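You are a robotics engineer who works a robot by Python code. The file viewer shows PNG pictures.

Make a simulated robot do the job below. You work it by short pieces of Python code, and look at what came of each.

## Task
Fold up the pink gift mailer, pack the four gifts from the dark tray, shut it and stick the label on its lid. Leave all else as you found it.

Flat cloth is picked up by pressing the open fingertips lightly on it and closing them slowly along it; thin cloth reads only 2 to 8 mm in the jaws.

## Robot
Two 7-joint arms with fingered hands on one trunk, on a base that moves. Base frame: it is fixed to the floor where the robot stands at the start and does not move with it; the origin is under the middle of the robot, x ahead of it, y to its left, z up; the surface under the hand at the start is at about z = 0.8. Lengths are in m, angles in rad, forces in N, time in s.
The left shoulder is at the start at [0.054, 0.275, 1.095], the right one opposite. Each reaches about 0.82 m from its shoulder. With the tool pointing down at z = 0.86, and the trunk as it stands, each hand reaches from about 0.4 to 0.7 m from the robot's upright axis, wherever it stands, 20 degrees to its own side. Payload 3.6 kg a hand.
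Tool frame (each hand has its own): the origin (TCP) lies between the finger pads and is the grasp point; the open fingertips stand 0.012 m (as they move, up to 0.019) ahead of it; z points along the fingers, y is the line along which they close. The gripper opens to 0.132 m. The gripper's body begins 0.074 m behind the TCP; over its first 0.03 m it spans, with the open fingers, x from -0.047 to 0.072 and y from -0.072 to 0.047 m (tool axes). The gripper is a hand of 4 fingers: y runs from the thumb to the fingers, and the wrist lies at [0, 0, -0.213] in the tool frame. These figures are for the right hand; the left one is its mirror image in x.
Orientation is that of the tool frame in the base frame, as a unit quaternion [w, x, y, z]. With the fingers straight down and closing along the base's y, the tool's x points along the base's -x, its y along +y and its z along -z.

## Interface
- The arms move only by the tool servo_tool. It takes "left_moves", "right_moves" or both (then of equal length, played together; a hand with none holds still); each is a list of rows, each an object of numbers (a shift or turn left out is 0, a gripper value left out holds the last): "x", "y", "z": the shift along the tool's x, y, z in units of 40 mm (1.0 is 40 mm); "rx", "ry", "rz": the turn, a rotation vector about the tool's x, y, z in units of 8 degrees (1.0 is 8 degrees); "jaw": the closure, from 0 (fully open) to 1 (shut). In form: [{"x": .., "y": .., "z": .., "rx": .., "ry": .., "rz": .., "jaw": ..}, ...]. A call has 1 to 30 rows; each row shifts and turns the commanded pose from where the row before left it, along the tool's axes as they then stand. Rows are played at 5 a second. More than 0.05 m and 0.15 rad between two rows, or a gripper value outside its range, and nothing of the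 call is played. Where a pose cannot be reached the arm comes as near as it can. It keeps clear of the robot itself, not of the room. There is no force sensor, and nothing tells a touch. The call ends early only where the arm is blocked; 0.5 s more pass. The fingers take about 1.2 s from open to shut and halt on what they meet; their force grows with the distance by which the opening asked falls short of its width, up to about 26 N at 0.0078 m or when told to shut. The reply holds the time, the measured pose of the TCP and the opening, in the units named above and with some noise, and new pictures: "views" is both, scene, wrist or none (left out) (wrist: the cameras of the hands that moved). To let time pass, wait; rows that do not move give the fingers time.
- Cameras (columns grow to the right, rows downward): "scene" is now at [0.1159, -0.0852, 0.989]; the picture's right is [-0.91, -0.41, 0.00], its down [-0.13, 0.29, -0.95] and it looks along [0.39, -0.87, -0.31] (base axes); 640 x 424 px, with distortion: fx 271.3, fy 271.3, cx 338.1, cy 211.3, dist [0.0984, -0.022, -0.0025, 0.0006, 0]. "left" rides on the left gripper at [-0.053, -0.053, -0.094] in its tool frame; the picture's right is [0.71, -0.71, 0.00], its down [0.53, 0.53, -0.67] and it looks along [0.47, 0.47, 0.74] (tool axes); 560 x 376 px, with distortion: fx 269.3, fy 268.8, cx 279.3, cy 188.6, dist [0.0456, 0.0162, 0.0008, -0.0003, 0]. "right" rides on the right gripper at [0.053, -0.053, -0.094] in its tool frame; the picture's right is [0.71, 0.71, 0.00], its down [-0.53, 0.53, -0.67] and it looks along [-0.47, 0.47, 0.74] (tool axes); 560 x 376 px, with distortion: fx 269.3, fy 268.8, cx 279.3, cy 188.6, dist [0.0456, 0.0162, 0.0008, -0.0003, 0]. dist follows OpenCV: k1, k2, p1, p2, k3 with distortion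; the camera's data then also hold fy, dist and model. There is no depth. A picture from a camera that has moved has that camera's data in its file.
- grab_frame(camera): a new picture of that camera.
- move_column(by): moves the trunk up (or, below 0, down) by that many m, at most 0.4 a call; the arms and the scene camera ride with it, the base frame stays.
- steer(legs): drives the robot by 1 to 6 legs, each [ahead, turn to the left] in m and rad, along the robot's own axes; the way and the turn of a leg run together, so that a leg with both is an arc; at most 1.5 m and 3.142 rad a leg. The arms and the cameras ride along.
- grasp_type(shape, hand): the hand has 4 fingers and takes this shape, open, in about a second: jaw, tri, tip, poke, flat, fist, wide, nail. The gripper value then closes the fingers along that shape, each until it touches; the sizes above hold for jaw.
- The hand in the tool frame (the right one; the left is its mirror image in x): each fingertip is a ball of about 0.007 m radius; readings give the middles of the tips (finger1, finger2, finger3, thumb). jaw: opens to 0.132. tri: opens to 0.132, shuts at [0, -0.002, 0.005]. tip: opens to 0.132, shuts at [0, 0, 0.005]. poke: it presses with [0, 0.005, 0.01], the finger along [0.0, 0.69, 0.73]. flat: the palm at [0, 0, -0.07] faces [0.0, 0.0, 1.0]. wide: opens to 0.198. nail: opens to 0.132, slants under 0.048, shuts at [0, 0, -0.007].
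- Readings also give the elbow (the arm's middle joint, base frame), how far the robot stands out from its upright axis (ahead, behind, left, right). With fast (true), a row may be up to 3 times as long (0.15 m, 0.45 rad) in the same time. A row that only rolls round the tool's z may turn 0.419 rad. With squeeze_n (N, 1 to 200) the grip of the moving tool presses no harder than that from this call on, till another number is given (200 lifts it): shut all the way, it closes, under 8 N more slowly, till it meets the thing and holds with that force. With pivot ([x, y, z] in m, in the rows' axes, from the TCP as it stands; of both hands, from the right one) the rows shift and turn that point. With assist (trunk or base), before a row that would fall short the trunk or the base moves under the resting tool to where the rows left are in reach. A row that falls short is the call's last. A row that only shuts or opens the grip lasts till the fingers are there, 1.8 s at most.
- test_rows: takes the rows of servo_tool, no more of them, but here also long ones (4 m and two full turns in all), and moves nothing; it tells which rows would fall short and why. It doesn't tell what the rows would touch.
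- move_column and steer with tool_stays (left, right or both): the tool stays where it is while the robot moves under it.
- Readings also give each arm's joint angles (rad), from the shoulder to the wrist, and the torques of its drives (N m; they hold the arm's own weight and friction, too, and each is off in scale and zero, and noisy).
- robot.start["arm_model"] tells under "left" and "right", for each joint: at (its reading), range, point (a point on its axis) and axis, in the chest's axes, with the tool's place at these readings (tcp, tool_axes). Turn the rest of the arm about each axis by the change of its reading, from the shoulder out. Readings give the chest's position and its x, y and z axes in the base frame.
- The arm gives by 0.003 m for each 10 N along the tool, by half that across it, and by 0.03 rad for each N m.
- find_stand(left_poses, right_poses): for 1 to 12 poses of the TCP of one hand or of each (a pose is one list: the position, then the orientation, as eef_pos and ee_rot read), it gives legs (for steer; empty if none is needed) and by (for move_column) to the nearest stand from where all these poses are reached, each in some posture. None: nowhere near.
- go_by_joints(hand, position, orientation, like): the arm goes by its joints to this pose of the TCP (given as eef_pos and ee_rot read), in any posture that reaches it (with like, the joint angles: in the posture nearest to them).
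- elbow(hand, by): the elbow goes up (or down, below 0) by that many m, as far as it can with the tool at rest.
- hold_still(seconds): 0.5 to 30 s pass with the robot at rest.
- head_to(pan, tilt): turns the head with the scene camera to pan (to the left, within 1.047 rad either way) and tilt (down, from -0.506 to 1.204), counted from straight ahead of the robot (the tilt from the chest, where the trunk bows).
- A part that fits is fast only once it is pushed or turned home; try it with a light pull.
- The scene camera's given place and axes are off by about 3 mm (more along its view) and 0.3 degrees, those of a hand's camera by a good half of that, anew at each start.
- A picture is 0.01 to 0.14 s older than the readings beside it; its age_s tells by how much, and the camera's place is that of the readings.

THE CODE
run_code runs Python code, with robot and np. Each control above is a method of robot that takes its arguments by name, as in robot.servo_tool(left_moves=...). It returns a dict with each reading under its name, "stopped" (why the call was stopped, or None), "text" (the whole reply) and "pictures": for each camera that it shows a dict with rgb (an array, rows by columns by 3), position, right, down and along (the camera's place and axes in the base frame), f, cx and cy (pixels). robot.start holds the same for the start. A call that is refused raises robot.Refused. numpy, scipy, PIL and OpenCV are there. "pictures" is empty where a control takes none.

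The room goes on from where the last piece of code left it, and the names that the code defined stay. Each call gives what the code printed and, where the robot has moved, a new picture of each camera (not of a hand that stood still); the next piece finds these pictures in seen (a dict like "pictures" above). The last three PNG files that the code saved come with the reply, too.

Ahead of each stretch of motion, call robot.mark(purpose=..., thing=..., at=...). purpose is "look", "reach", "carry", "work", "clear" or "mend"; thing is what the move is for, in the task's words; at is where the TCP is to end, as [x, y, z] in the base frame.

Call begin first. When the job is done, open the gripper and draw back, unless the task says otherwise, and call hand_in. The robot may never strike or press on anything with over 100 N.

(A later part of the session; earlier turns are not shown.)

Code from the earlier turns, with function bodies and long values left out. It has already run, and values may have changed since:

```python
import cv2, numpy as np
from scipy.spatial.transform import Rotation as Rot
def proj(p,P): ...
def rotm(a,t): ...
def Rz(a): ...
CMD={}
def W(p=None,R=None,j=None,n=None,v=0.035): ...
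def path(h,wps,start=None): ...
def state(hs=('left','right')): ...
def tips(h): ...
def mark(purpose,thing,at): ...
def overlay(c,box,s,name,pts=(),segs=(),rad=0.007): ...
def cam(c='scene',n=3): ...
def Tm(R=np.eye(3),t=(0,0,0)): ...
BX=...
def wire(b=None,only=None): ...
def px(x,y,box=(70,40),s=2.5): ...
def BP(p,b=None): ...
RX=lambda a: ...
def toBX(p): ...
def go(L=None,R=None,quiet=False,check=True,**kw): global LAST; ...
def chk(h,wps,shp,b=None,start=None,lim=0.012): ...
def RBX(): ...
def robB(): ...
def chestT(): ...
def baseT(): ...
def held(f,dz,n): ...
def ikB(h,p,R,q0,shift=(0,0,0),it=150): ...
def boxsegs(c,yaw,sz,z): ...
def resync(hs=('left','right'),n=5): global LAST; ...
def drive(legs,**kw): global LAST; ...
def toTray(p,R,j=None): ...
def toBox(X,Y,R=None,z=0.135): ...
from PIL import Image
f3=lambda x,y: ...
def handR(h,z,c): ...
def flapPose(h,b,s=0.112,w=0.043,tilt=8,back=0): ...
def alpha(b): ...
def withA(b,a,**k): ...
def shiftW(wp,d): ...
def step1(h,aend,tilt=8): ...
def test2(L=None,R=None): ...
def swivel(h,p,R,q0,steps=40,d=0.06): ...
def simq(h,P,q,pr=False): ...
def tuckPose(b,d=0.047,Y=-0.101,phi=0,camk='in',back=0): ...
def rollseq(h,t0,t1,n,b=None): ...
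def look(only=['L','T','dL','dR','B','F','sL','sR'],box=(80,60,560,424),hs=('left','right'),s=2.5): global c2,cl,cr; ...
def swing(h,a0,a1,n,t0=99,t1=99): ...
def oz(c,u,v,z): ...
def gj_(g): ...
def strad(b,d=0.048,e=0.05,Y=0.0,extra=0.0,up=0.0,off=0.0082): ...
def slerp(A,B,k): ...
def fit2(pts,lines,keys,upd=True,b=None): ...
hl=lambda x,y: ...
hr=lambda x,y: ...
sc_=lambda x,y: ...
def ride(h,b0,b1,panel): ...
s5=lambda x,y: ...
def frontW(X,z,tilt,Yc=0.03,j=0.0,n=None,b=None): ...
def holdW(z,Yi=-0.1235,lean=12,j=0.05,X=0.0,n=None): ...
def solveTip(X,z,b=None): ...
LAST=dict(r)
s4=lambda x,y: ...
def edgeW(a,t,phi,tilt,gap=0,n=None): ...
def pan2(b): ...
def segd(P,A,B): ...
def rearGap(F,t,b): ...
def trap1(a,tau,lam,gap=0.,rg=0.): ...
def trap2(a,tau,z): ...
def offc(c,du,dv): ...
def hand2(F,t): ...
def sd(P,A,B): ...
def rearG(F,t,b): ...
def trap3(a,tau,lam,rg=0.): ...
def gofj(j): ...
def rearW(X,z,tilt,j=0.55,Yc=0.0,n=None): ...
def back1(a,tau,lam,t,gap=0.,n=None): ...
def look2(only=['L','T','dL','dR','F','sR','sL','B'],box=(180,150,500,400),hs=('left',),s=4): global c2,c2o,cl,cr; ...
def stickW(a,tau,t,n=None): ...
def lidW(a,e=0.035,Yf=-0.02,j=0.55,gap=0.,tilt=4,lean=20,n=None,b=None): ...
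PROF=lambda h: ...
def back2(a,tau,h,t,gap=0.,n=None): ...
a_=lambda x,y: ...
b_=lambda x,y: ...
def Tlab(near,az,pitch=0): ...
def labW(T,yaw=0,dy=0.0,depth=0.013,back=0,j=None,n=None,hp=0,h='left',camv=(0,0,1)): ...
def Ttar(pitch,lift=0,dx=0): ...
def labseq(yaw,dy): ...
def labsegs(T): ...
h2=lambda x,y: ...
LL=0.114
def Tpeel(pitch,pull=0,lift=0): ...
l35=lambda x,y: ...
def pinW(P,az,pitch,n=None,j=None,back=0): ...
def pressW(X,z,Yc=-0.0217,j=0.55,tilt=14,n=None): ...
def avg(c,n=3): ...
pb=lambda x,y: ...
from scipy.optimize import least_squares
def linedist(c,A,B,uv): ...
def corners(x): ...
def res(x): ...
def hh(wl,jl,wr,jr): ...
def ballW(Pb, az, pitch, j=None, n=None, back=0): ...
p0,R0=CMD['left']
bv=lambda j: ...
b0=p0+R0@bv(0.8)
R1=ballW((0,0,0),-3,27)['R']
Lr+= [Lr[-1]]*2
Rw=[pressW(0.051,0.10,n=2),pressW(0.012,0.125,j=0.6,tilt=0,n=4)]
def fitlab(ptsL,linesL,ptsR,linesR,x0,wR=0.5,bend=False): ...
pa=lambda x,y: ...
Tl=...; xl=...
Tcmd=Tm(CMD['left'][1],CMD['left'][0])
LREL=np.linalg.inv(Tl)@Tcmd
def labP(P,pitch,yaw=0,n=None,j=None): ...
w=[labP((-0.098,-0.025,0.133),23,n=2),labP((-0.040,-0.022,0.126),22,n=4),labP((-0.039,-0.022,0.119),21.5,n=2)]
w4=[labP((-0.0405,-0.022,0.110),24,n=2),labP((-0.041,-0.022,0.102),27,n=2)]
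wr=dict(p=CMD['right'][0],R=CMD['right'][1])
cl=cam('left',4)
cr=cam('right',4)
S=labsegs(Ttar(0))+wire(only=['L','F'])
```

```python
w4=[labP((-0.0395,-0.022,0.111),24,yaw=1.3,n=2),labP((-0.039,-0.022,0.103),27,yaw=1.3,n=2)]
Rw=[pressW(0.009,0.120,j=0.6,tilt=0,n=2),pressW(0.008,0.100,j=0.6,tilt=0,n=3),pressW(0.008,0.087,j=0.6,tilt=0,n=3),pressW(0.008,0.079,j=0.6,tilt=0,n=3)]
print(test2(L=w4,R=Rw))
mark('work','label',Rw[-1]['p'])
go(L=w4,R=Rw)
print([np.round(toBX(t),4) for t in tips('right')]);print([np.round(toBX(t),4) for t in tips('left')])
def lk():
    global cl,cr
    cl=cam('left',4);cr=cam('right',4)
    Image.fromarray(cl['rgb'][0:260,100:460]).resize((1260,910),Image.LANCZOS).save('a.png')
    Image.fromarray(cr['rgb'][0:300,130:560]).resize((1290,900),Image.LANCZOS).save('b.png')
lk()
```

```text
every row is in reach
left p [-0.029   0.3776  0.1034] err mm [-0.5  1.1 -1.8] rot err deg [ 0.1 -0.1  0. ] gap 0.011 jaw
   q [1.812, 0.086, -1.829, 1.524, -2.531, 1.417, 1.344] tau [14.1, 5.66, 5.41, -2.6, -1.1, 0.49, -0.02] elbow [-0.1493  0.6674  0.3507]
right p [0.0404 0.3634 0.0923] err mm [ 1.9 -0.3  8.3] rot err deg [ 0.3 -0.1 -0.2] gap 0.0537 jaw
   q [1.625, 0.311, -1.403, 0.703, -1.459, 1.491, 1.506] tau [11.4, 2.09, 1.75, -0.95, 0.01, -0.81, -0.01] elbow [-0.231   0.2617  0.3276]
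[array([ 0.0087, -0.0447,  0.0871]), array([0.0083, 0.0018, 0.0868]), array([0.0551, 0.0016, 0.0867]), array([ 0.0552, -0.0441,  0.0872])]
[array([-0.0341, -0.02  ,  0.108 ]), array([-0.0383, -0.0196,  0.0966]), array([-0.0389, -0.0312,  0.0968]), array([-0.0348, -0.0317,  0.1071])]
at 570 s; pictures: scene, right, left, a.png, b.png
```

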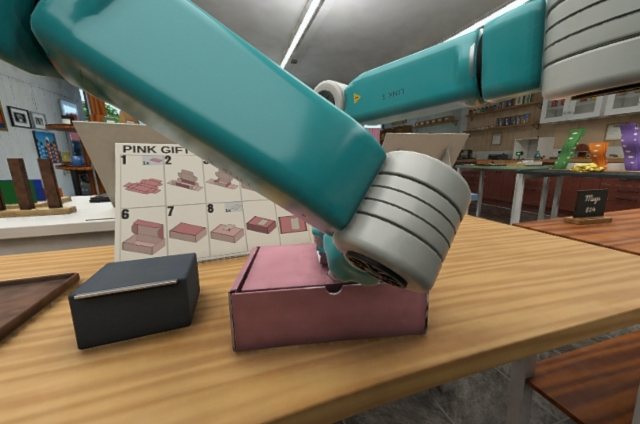

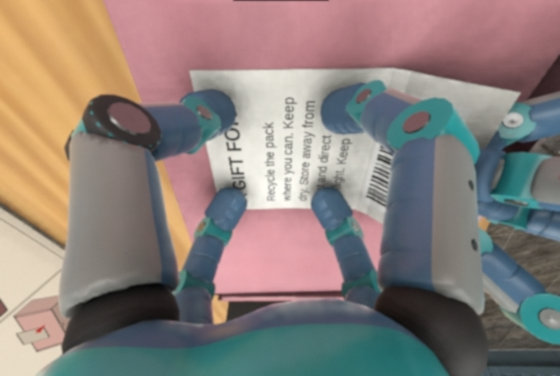

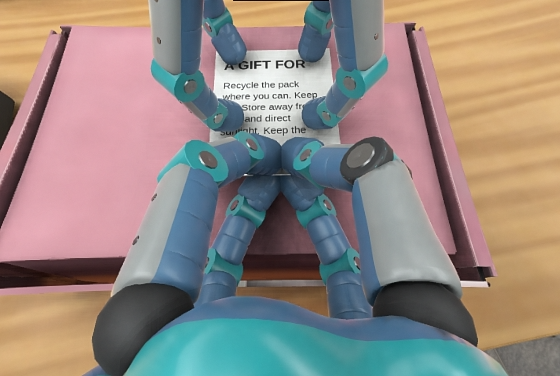

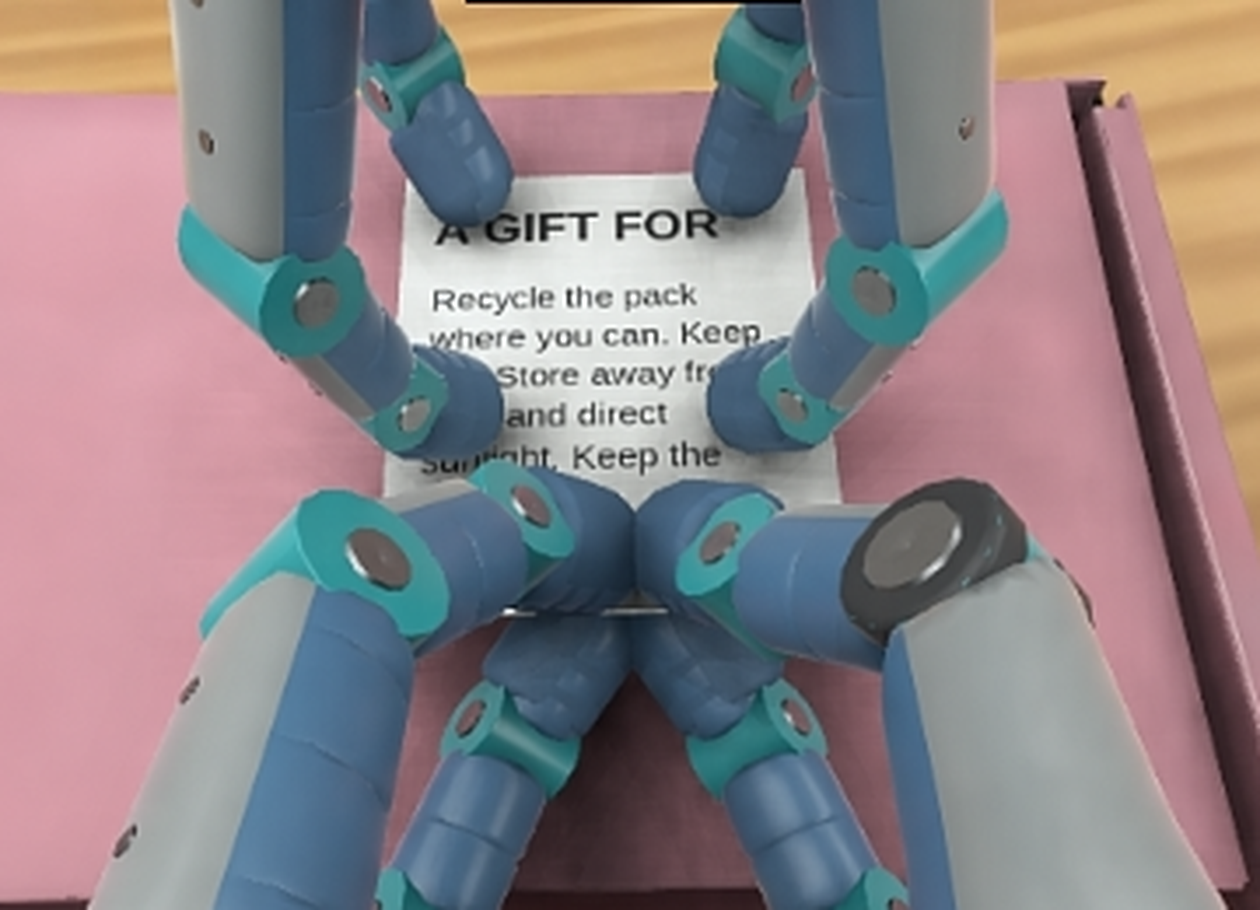

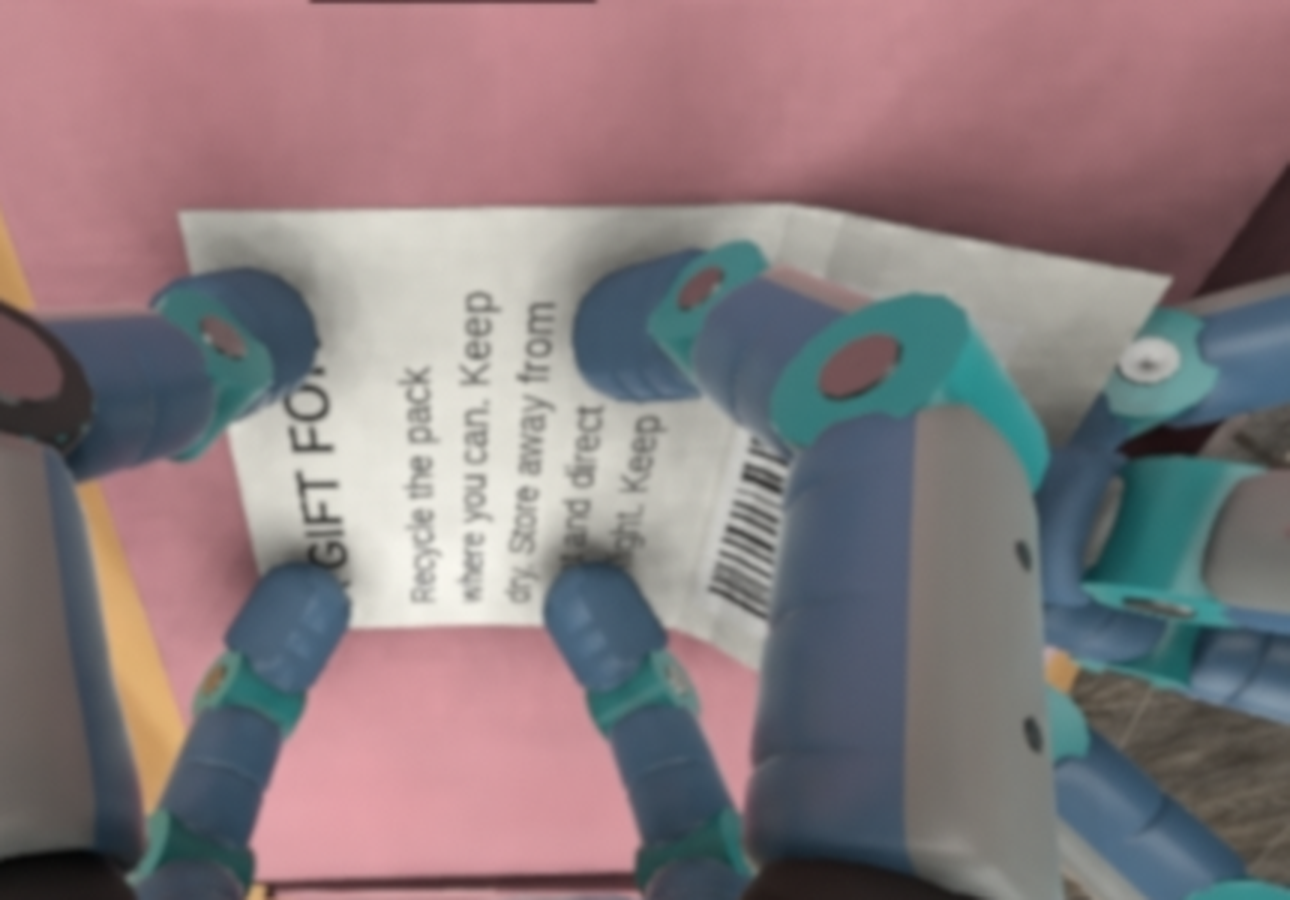

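```python
p0,R0=CMD['left'];sh=R0@[-0.005,0,0];bk=RBX()@[-1,0,0]
Lr=[(p0+sh*0.5,R0,0.94),(p0+sh,R0,0.88),(p0+sh,R0,0.88)]+[(p0+sh+bk*d,R0,0.88) for d in (0.003,0.006,0.009,0.012)]
print(test2(L=Lr));chk('left',Lr,'jaw',lim=0.008)
mark('clear','label',Lr[-1][0])
go(L=Lr);state(['right'])
print(LAST['left_fingertips'],[np.round(toBX(t),4) for t in tips('left')])
lk()
```

```text
every row is in reach
left 1 [-0.037 -0.023  0.108] {'F': ('f3', 8)}
left 2 [-0.037 -0.023  0.108] {'F': ('f3', 8)}
left 3 [-0.04  -0.023  0.108] {'F': ('f3', 7)}
left 4 [-0.043 -0.023  0.108] {'F': ('f3', 7)}
left 5 [-0.046 -0.023  0.108] {'F': ('f3', 7)}
left p [-0.0398  0.3829  0.1086] err mm [-2.2  0.4  0.2] rot err deg [ 0.1 -0.1  0. ] gap 0.0149 jaw
   q [1.822, 0.096, -1.822, 1.574, -2.529, 1.454, 1.363] tau [12.74, 6.73, 4.42, -2.31, -0.46, 0.33, -0.11] elbow [-0.1463  0.6687  0.3561]
right p [0.0401 0.363  0.0915] err mm [ 1.6 -0.7  7.5] rot err deg [ 0.2 -0.7 -0.3] gap 0.0527 jaw
   q [1.621, 0.318, -1.405, 0.723, -1.464, 1.478, 1.518] tau [11.76, 2.88, 1.67, -1.21, 0.08, 0.02, -0.08] elbow [-0.2314  0.2576  0.3252]
[[-0.0141, 0.0006, 0.005], [-0.0001, 0.0155, 0.005], [0.0137, 0.0003, 0.0053], [-0.0005, -0.0145, 0.0059]] [array([-0.0422, -0.013 ,  0.1152]), array([-0.051 , -0.0119,  0.0968]), array([-0.0507, -0.0324,  0.0973]), array([-0.0413, -0.0333,  0.1155])]
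at 573 s; pictures: scene, left, a.png, b.png
```

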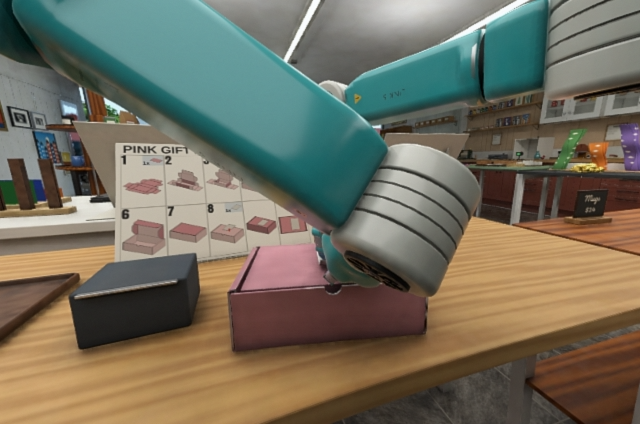

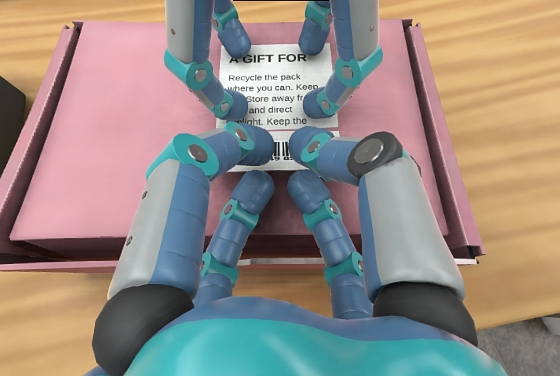

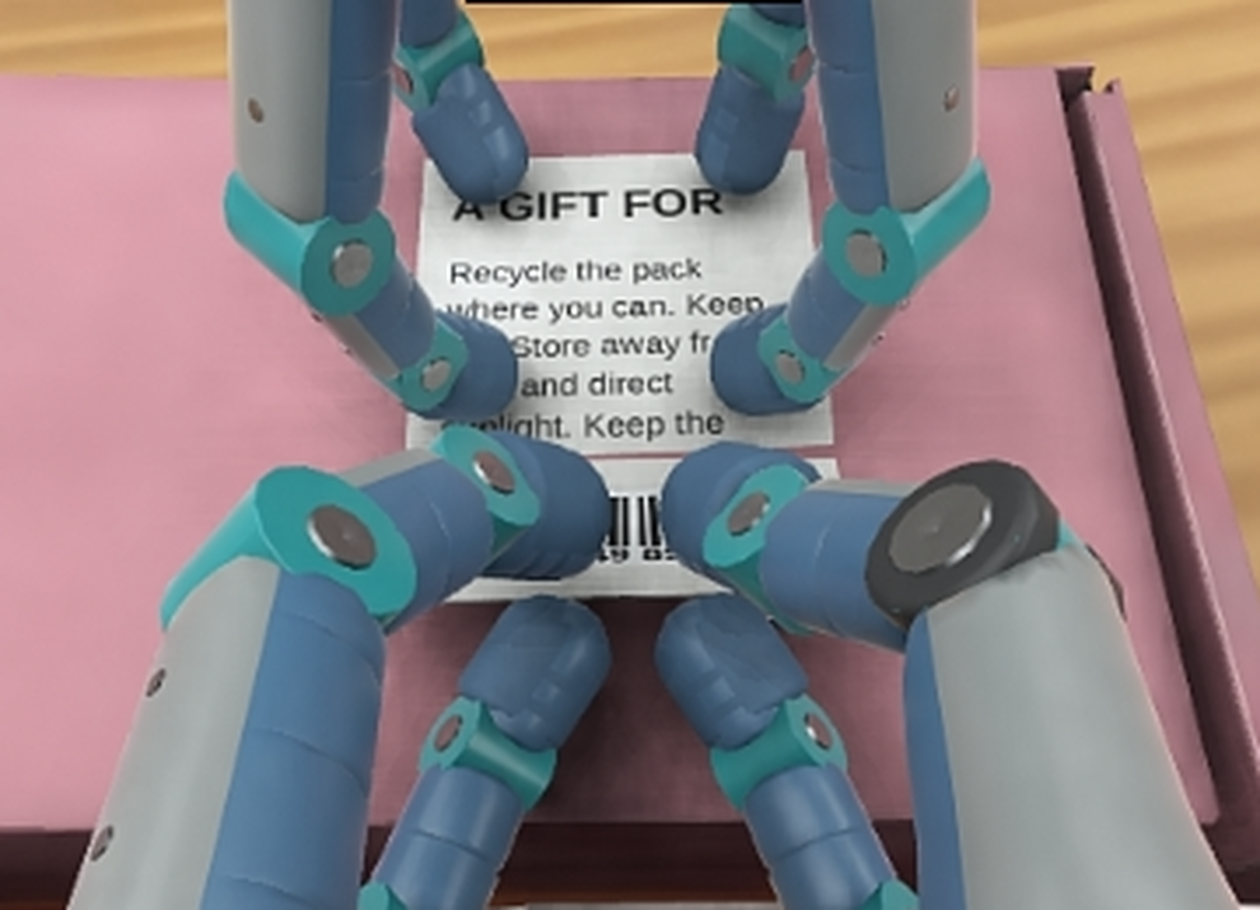

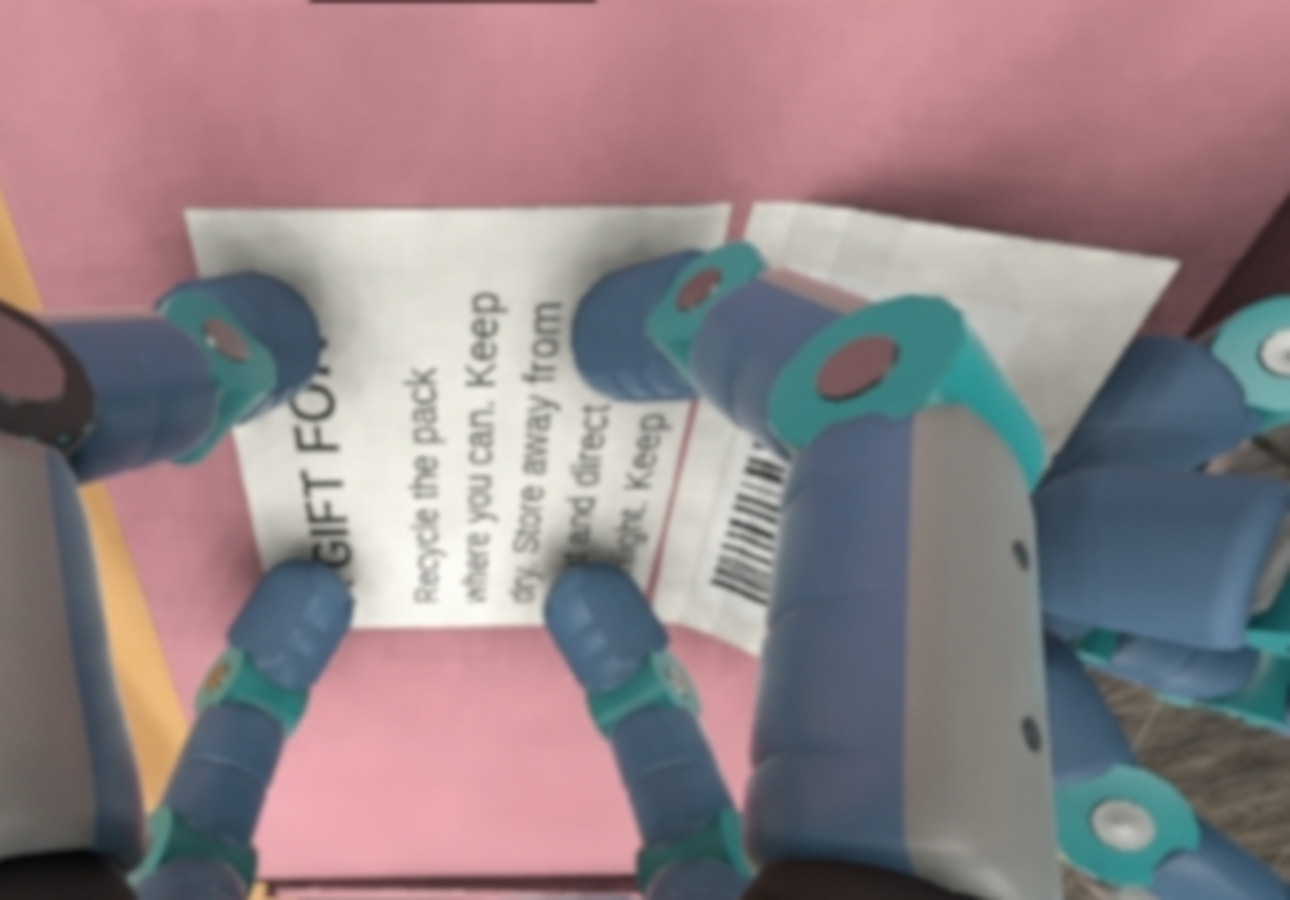

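```python
p0,R0=CMD['left']
w=[W(p0+bk*0.014,R0,j=0.88,n=2),W(p0+bk*0.04+[0,0,0.012],R0,j=0.85,n=2),W(p0+bk*0.075+[0,0,0.04],R0,j=0.6,n=2)]
print(test2(L=w));chk('left',w,'jaw',lim=0.008)
mark('clear','label',w[-1]['p'])
go(L=w)
lk()
```

```text
every row is in reach
left p [-0.1117  0.402   0.1477] err mm [-1.6  0.3 -0.7] rot err deg [ 0.  -0.1  0.1] gap 0.0524 jaw
   q [1.909, 0.101, -1.728, 1.82, -2.435, 1.67, 1.449] tau [11.81, 6.45, 4.54, -2.36, -0.41, 0.33, -0.1] elbow [-0.157   0.6593  0.3901]
at 574 s; pictures: scene, left, a.png, b.png
```

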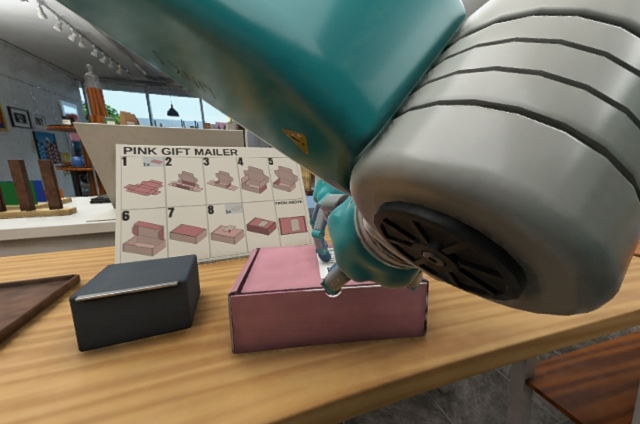

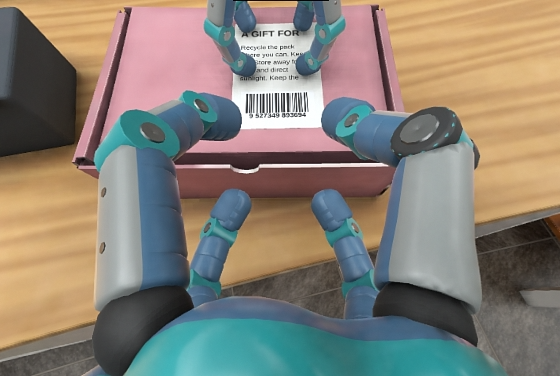

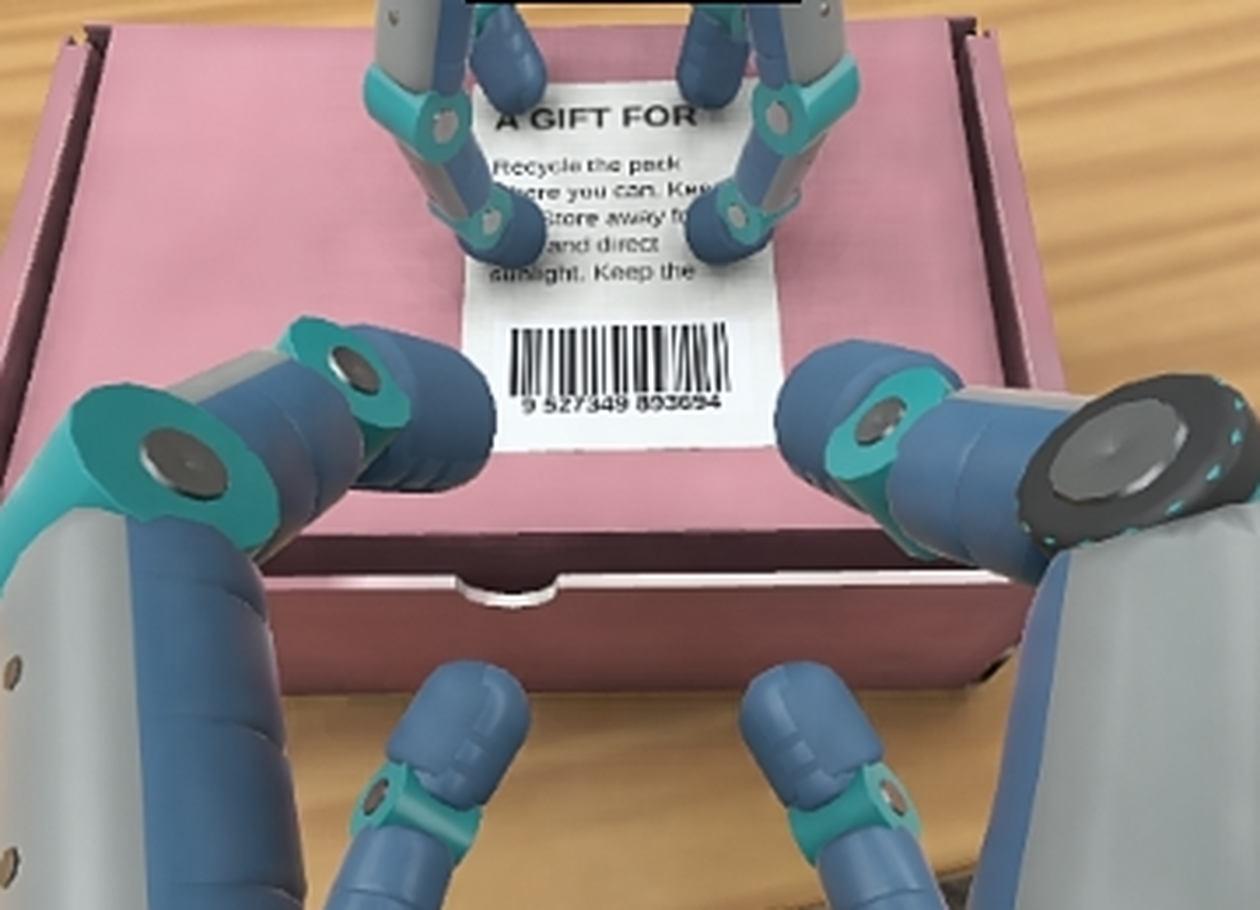

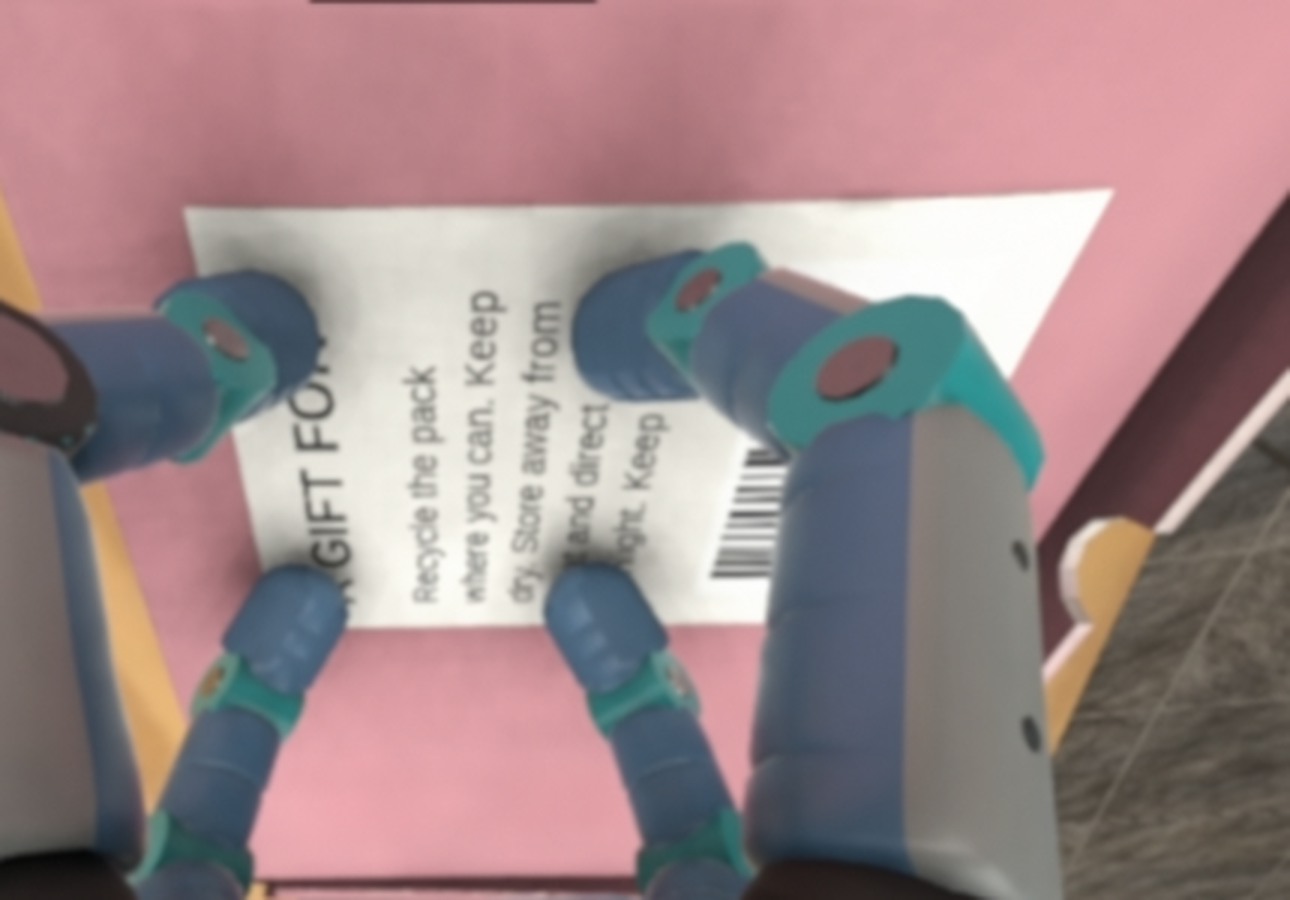

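```python
pb=lambda x,y:px(x,y,(130,0),3)
print('FR',np.round(toBX(oz(cr,*pb(184,208),0.080)),4),'NR',np.round(toBX(oz(cr,*pb(1113,189),0.079)),4),'Ledge',np.round(toBX(oz(cr,*pb(360,627),0.080)),4),np.round(toBX(oz(cr,*pb(750,623),0.079)),4))
Rw=[pressW(0.008-d,0.079,j=0.6,tilt=0,n=1) for d in (0.004,0.009,0.014,0.018)]
Rall=Rw+[pressW(-0.044,0.079,j=0.6,tilt=0,n=5)]
print(test2(R=Rall));print(hh(dict(p=CMD['left'][0],R=CMD['left'][1]),0.6,Rall[-1],0.6))
mark('work','label',Rall[-1]['p'])
go(R=Rw)
print([np.round(toBX(t),4) for t in tips('right')])
lk()
```

```text
FR [ 0.0635 -0.0599  0.08  ] NR [-0.0504 -0.0605  0.079 ] Ledge [0.0474 0.0168 0.08  ] [-0.0266  0.016   0.079 ]
every row is in reach
('f1tip', 'body', 37)
right p [0.0233 0.3683 0.0914] err mm [2.2 0.  7.4] rot err deg [-0.  -0.5 -0.2] gap 0.0477 jaw
   q [1.606, 0.389, -1.414, 0.906, -1.477, 1.461, 1.625] tau [13.1, 3.32, 2.69, -0.3, 0.75, 0.44, -0.02] elbow [-0.2348  0.2365  0.3302]
[array([-0.0031, -0.0381,  0.0885]), array([-0.0028, -0.0042,  0.088 ]), array([ 0.0315, -0.0036,  0.0887]), array([ 0.0333, -0.0414,  0.0887])]
at 576 s; pictures: scene, right, a.png, b.png
```

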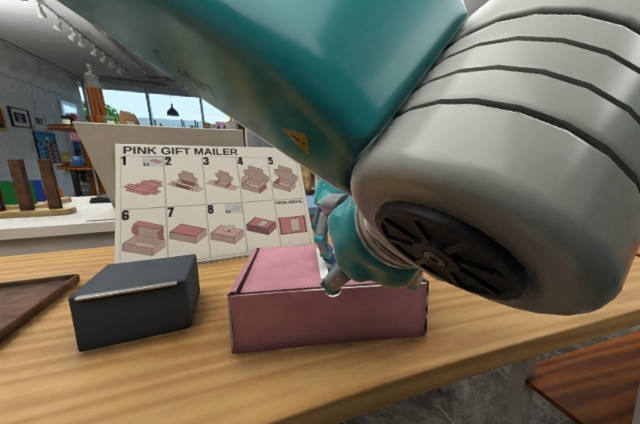

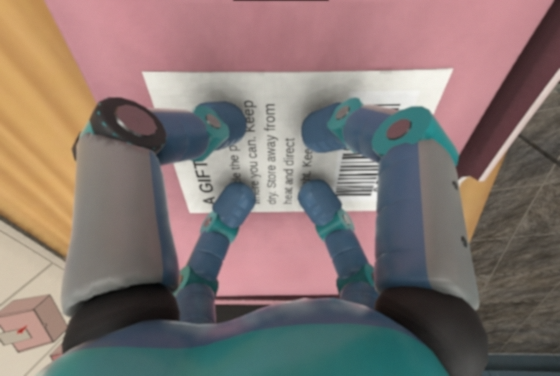

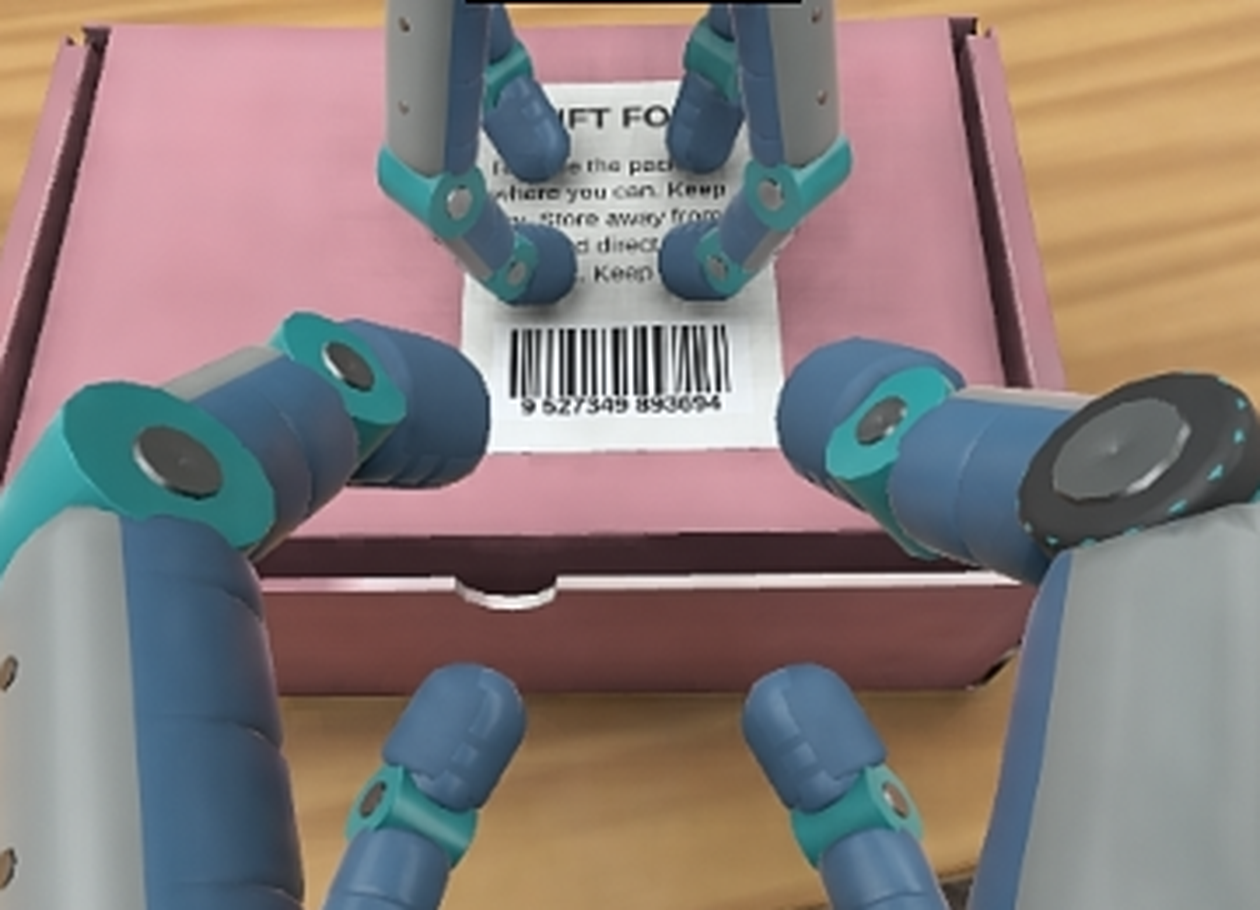

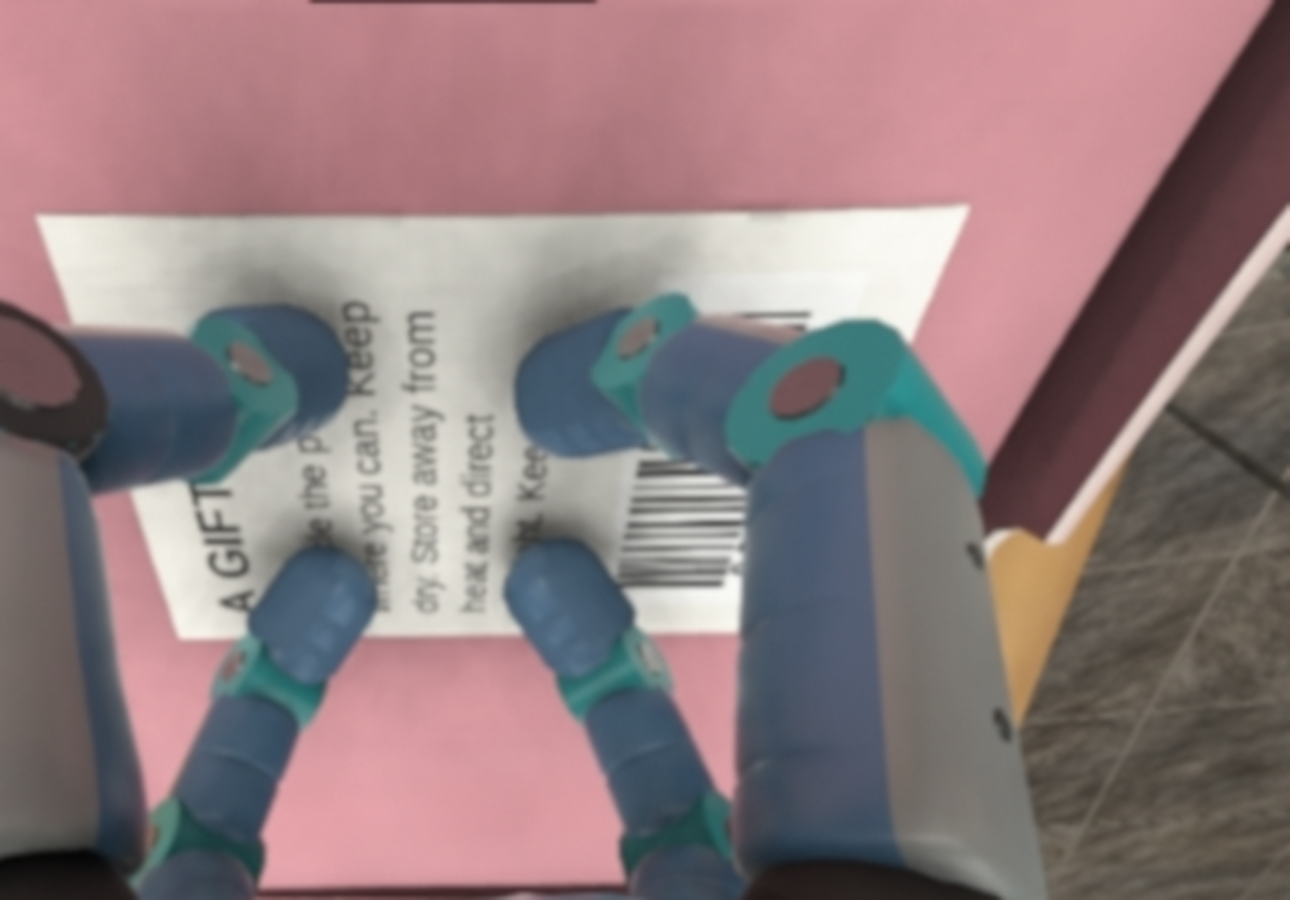

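```python
Rw=[pressW(-0.050,0.0775,j=0.6,tilt=0,n=7)]
print(test2(R=Rw))
mark('work','label',Rw[-1]['p'])
go(R=Rw)
print([np.round(toBX(t),4) for t in tips('right')])
lk()
```

```text
every row is in reach
right p [-0.0152  0.3791  0.0912] err mm [2.4 0.6 8.7] rot err deg [ 0.2 -0.8 -0.3] gap 0.0506 jaw
   q [1.593, 0.501, -1.417, 1.197, -1.491, 1.438, 1.808] tau [11.04, 3.06, 2.85, -0.19, 0.8, 0.31, -0.1] elbow [-0.2458  0.2027  0.3346]
[array([-0.0491, -0.0432,  0.0859]), array([-0.0499,  0.0028,  0.0856]), array([-0.0022,  0.0027,  0.087 ]), array([-0.0032, -0.0419,  0.0867])]
at 578 s; pictures: scene, right, a.png, b.png
```

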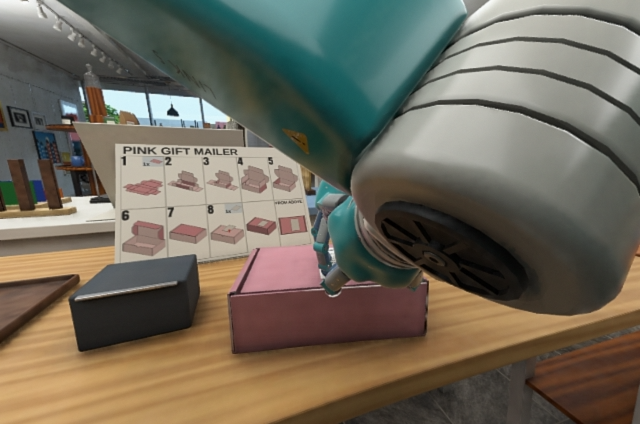

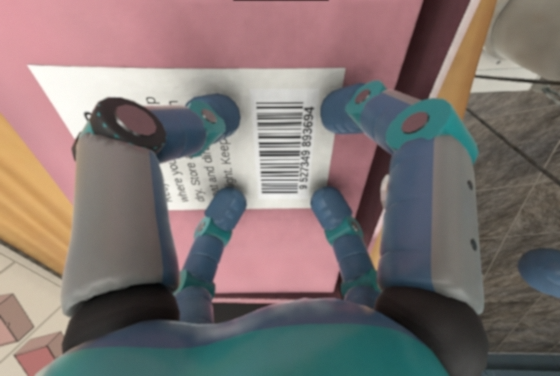

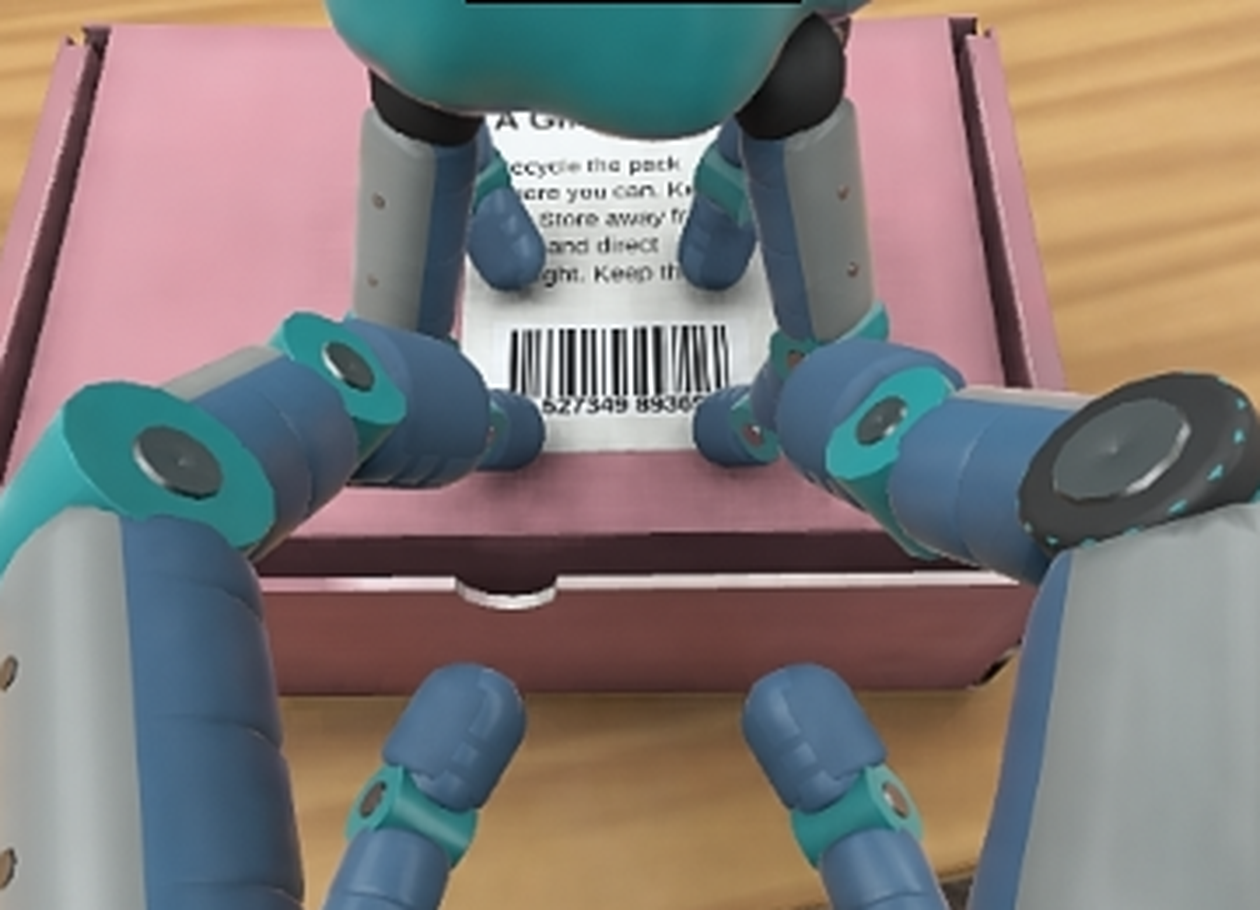

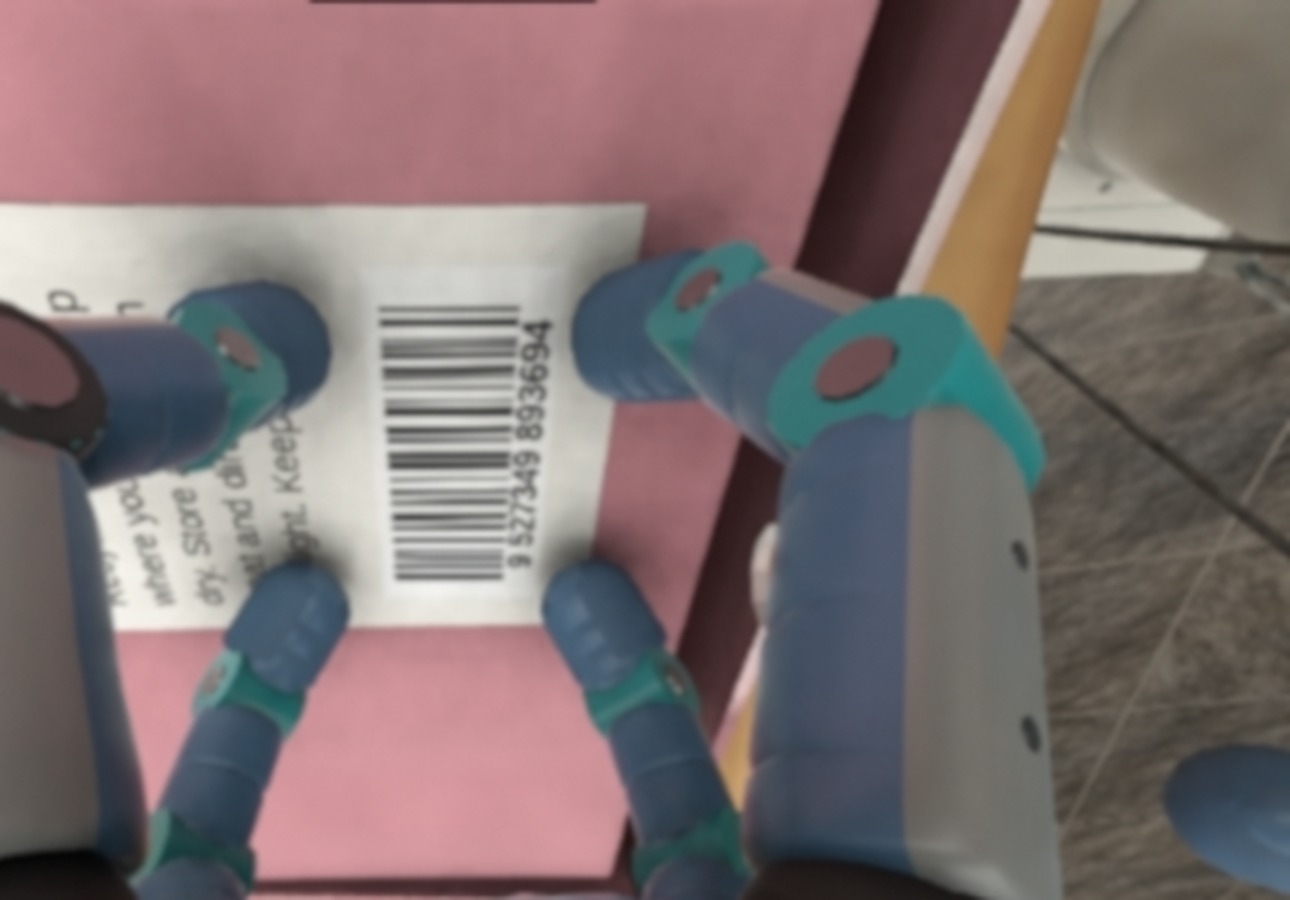

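```python
p0,R0=CMD['left']
J2=0.43;T2=18
Rw=[pressW(-0.042,0.098,j=0.58,tilt=2,n=2),pressW(0.050,0.100,j=J2,tilt=T2,n=4),pressW(0.056,0.086,j=J2,tilt=T2,n=2),pressW(0.056,0.079,j=J2,tilt=T2,n=2)]
Rs=[pressW(-0.045,0.0775,j=J2,tilt=T2,n=12)]
print(gofj(J2))
for tgt,yaw in (((-0.12,0.56,0.20),-5),((-0.11,0.60,0.20),0),((-0.11,0.60,0.20),-15),((-0.12,0.53,0.21),-10)):
    Lw=[W(np.array(tgt),Rz(np.radians(yaw))@R0,j=0.0,n=10)]
    print(tgt,yaw,test2(L=Lw,R=Rw+Rs),[hh(Lw[0],0,r_,J2) for r_ in (Rw[0],Rs[0])])
```

```text
0.029471079479999995
(-0.12, 0.56, 0.2) -5 every row is in reach [('thtip', 'body', 107), ('thtip', 'body', 72)]
(-0.11, 0.6, 0.2) 0 left hand would fall short: row 10 (row 10: joint 4 at its end (1 is at the shoulder); short by 0.019 m and 0.0 rad; the last pose [('thtip', 'body', 133), ('thtip', 'body', 107)]
(-0.11, 0.6, 0.2) -15 left hand would fall short: row 9, 10 (row 9: joint 4 at its end (1 is at the shoulder); short by 0.02 m and 0.035 rad; the last p [('thtip', 'body', 140), ('thtip', 'body', 109)]
(-0.12, 0.53, 0.21) -10 every row is in reach [('thtip', 'body', 89), ('thtip', 'body', 46)]
at 578 s; pictures: scene
```

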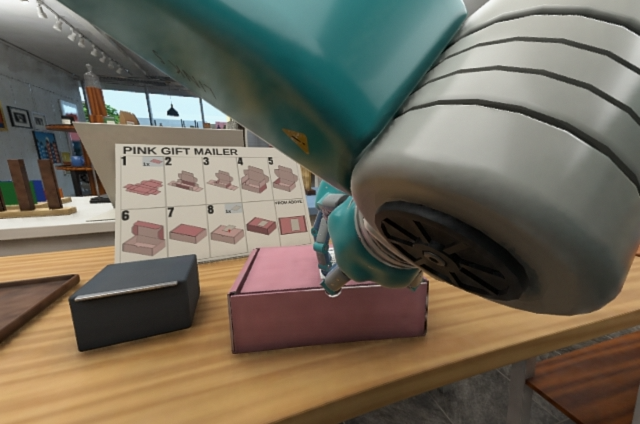

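```python
for tgt,az,pt in (((-0.11,0.54,0.22),-8,38),((-0.10,0.55,0.21),-15,40),((-0.10,0.52,0.22),-10,35)):
    Lw=[W(np.array(tgt),ballW((0,0,0),az,pt)['R'],j=0.0,n=10)]
    print(tgt,test2(L=Lw,R=Rw+Rs),[hh(Lw[0],0,r_,J2) for r_ in (Rw[0],Rs[0])])
    simq('left',path('left',Lw),np.array(LAST['left_joint angles']));chk('left',Lw,'jaw',lim=0.02)
    PL=path('left',Lw);PR=path('right',Rw)
    print(min(hh(dict(p=a[0],R=a[1]),a[2],dict(p=b[0],R=b[1]),b[2])[2] for a,b in zip(PL,PR)))
```

```text
(-0.11, 0.54, 0.22) every row is in reach [('thtip', 'body', 79), ('thtip', 'body', 43)]
left min [ 1.92  0.16 -1.72  1.89 -2.43  1.5   1.29] max [ 1.98  0.71 -1.6   2.38 -2.24  1.66  1.45] end [ 1.98  0.71 -1.6   2.38 -2.24  1.5   1.29] err 0.0
36
(-0.1, 0.55, 0.21) every row is in reach [('thtip', 'body', 83), ('thtip', 'body', 51)]
left min [ 1.91  0.17 -1.72  1.9  -2.43  1.32  1.17] max [ 1.97  0.83 -1.66  2.41 -2.3   1.65  1.44] end [ 1.97  0.83 -1.66  2.41 -2.3   1.32  1.17] err 0.0
36
(-0.1, 0.52, 0.22) every row is in reach [('thtip', 'body', 60), ('thtip', 'body', 23)]
left min [ 1.92  0.16 -1.72  1.88 -2.43  1.47  1.28] max [ 1.98  0.67 -1.63  2.33 -2.32  1.66  1.44] end [ 1.98  0.67 -1.63  2.33 -2.32  1.47  1.28] err 0.0
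35
at 578 s; pictures: scene
```

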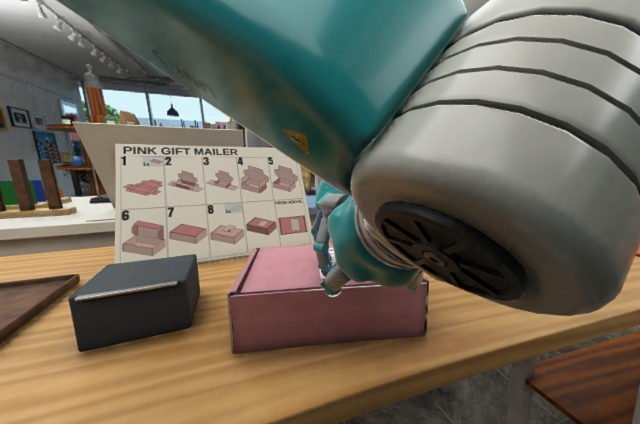

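```python
Lw=[W(np.array((-0.11,0.555,0.215)),ballW((0,0,0),-12,38)['R'],j=0.0,n=10)]
print(test2(L=Lw,R=Rw+Rs))
mark('work','label',Rs[-1]['p'])
go(L=Lw,R=Rw+Rs)
print([np.round(toBX(t),4) for t in tips('right')])
cr=cam('right',4);cl=cam('left',4);cs=cam('scene',4)
Image.fromarray(cr['rgb']).resize((1120,752),Image.LANCZOS).save('b.png')
Image.fromarray(cl['rgb']).resize((1120,752),Image.LANCZOS).save('a.png')
```

```text
every row is in reach
left p [-0.1115  0.5546  0.2143] err mm [-1.5 -0.4 -0.7] rot err deg [ 0.3 -0.2  0. ] gap 0.1319 jaw
   q [1.988, 0.789, -1.639, 2.457, -2.292, 1.431, 1.257] tau [10.58, 4.53, 4.22, -2.57, -0.39, 0.22, -0.03] elbow [-0.1226  0.8553  0.4708]
right p [-0.0032  0.3747  0.1   ] err mm [ 4.8 -1.3  8.6] rot err deg [ 0.2 -0.2 -0.2] gap 0.0755 jaw
   q [1.628, 0.606, -1.484, 1.494, -1.763, 1.278, 2.073] tau [9.41, 1.33, 2.06, 0.36, 1.29, 0.22, 0.06] elbow [-0.2555  0.1778  0.3523]
[array([-0.0424, -0.053 ,  0.0857]), array([-0.0427,  0.0103,  0.0855]), array([0.0182, 0.0088, 0.1046]), array([ 0.0179, -0.0528,  0.1048])]
at 582 s; pictures: scene, right, left, b.png, a.png
```

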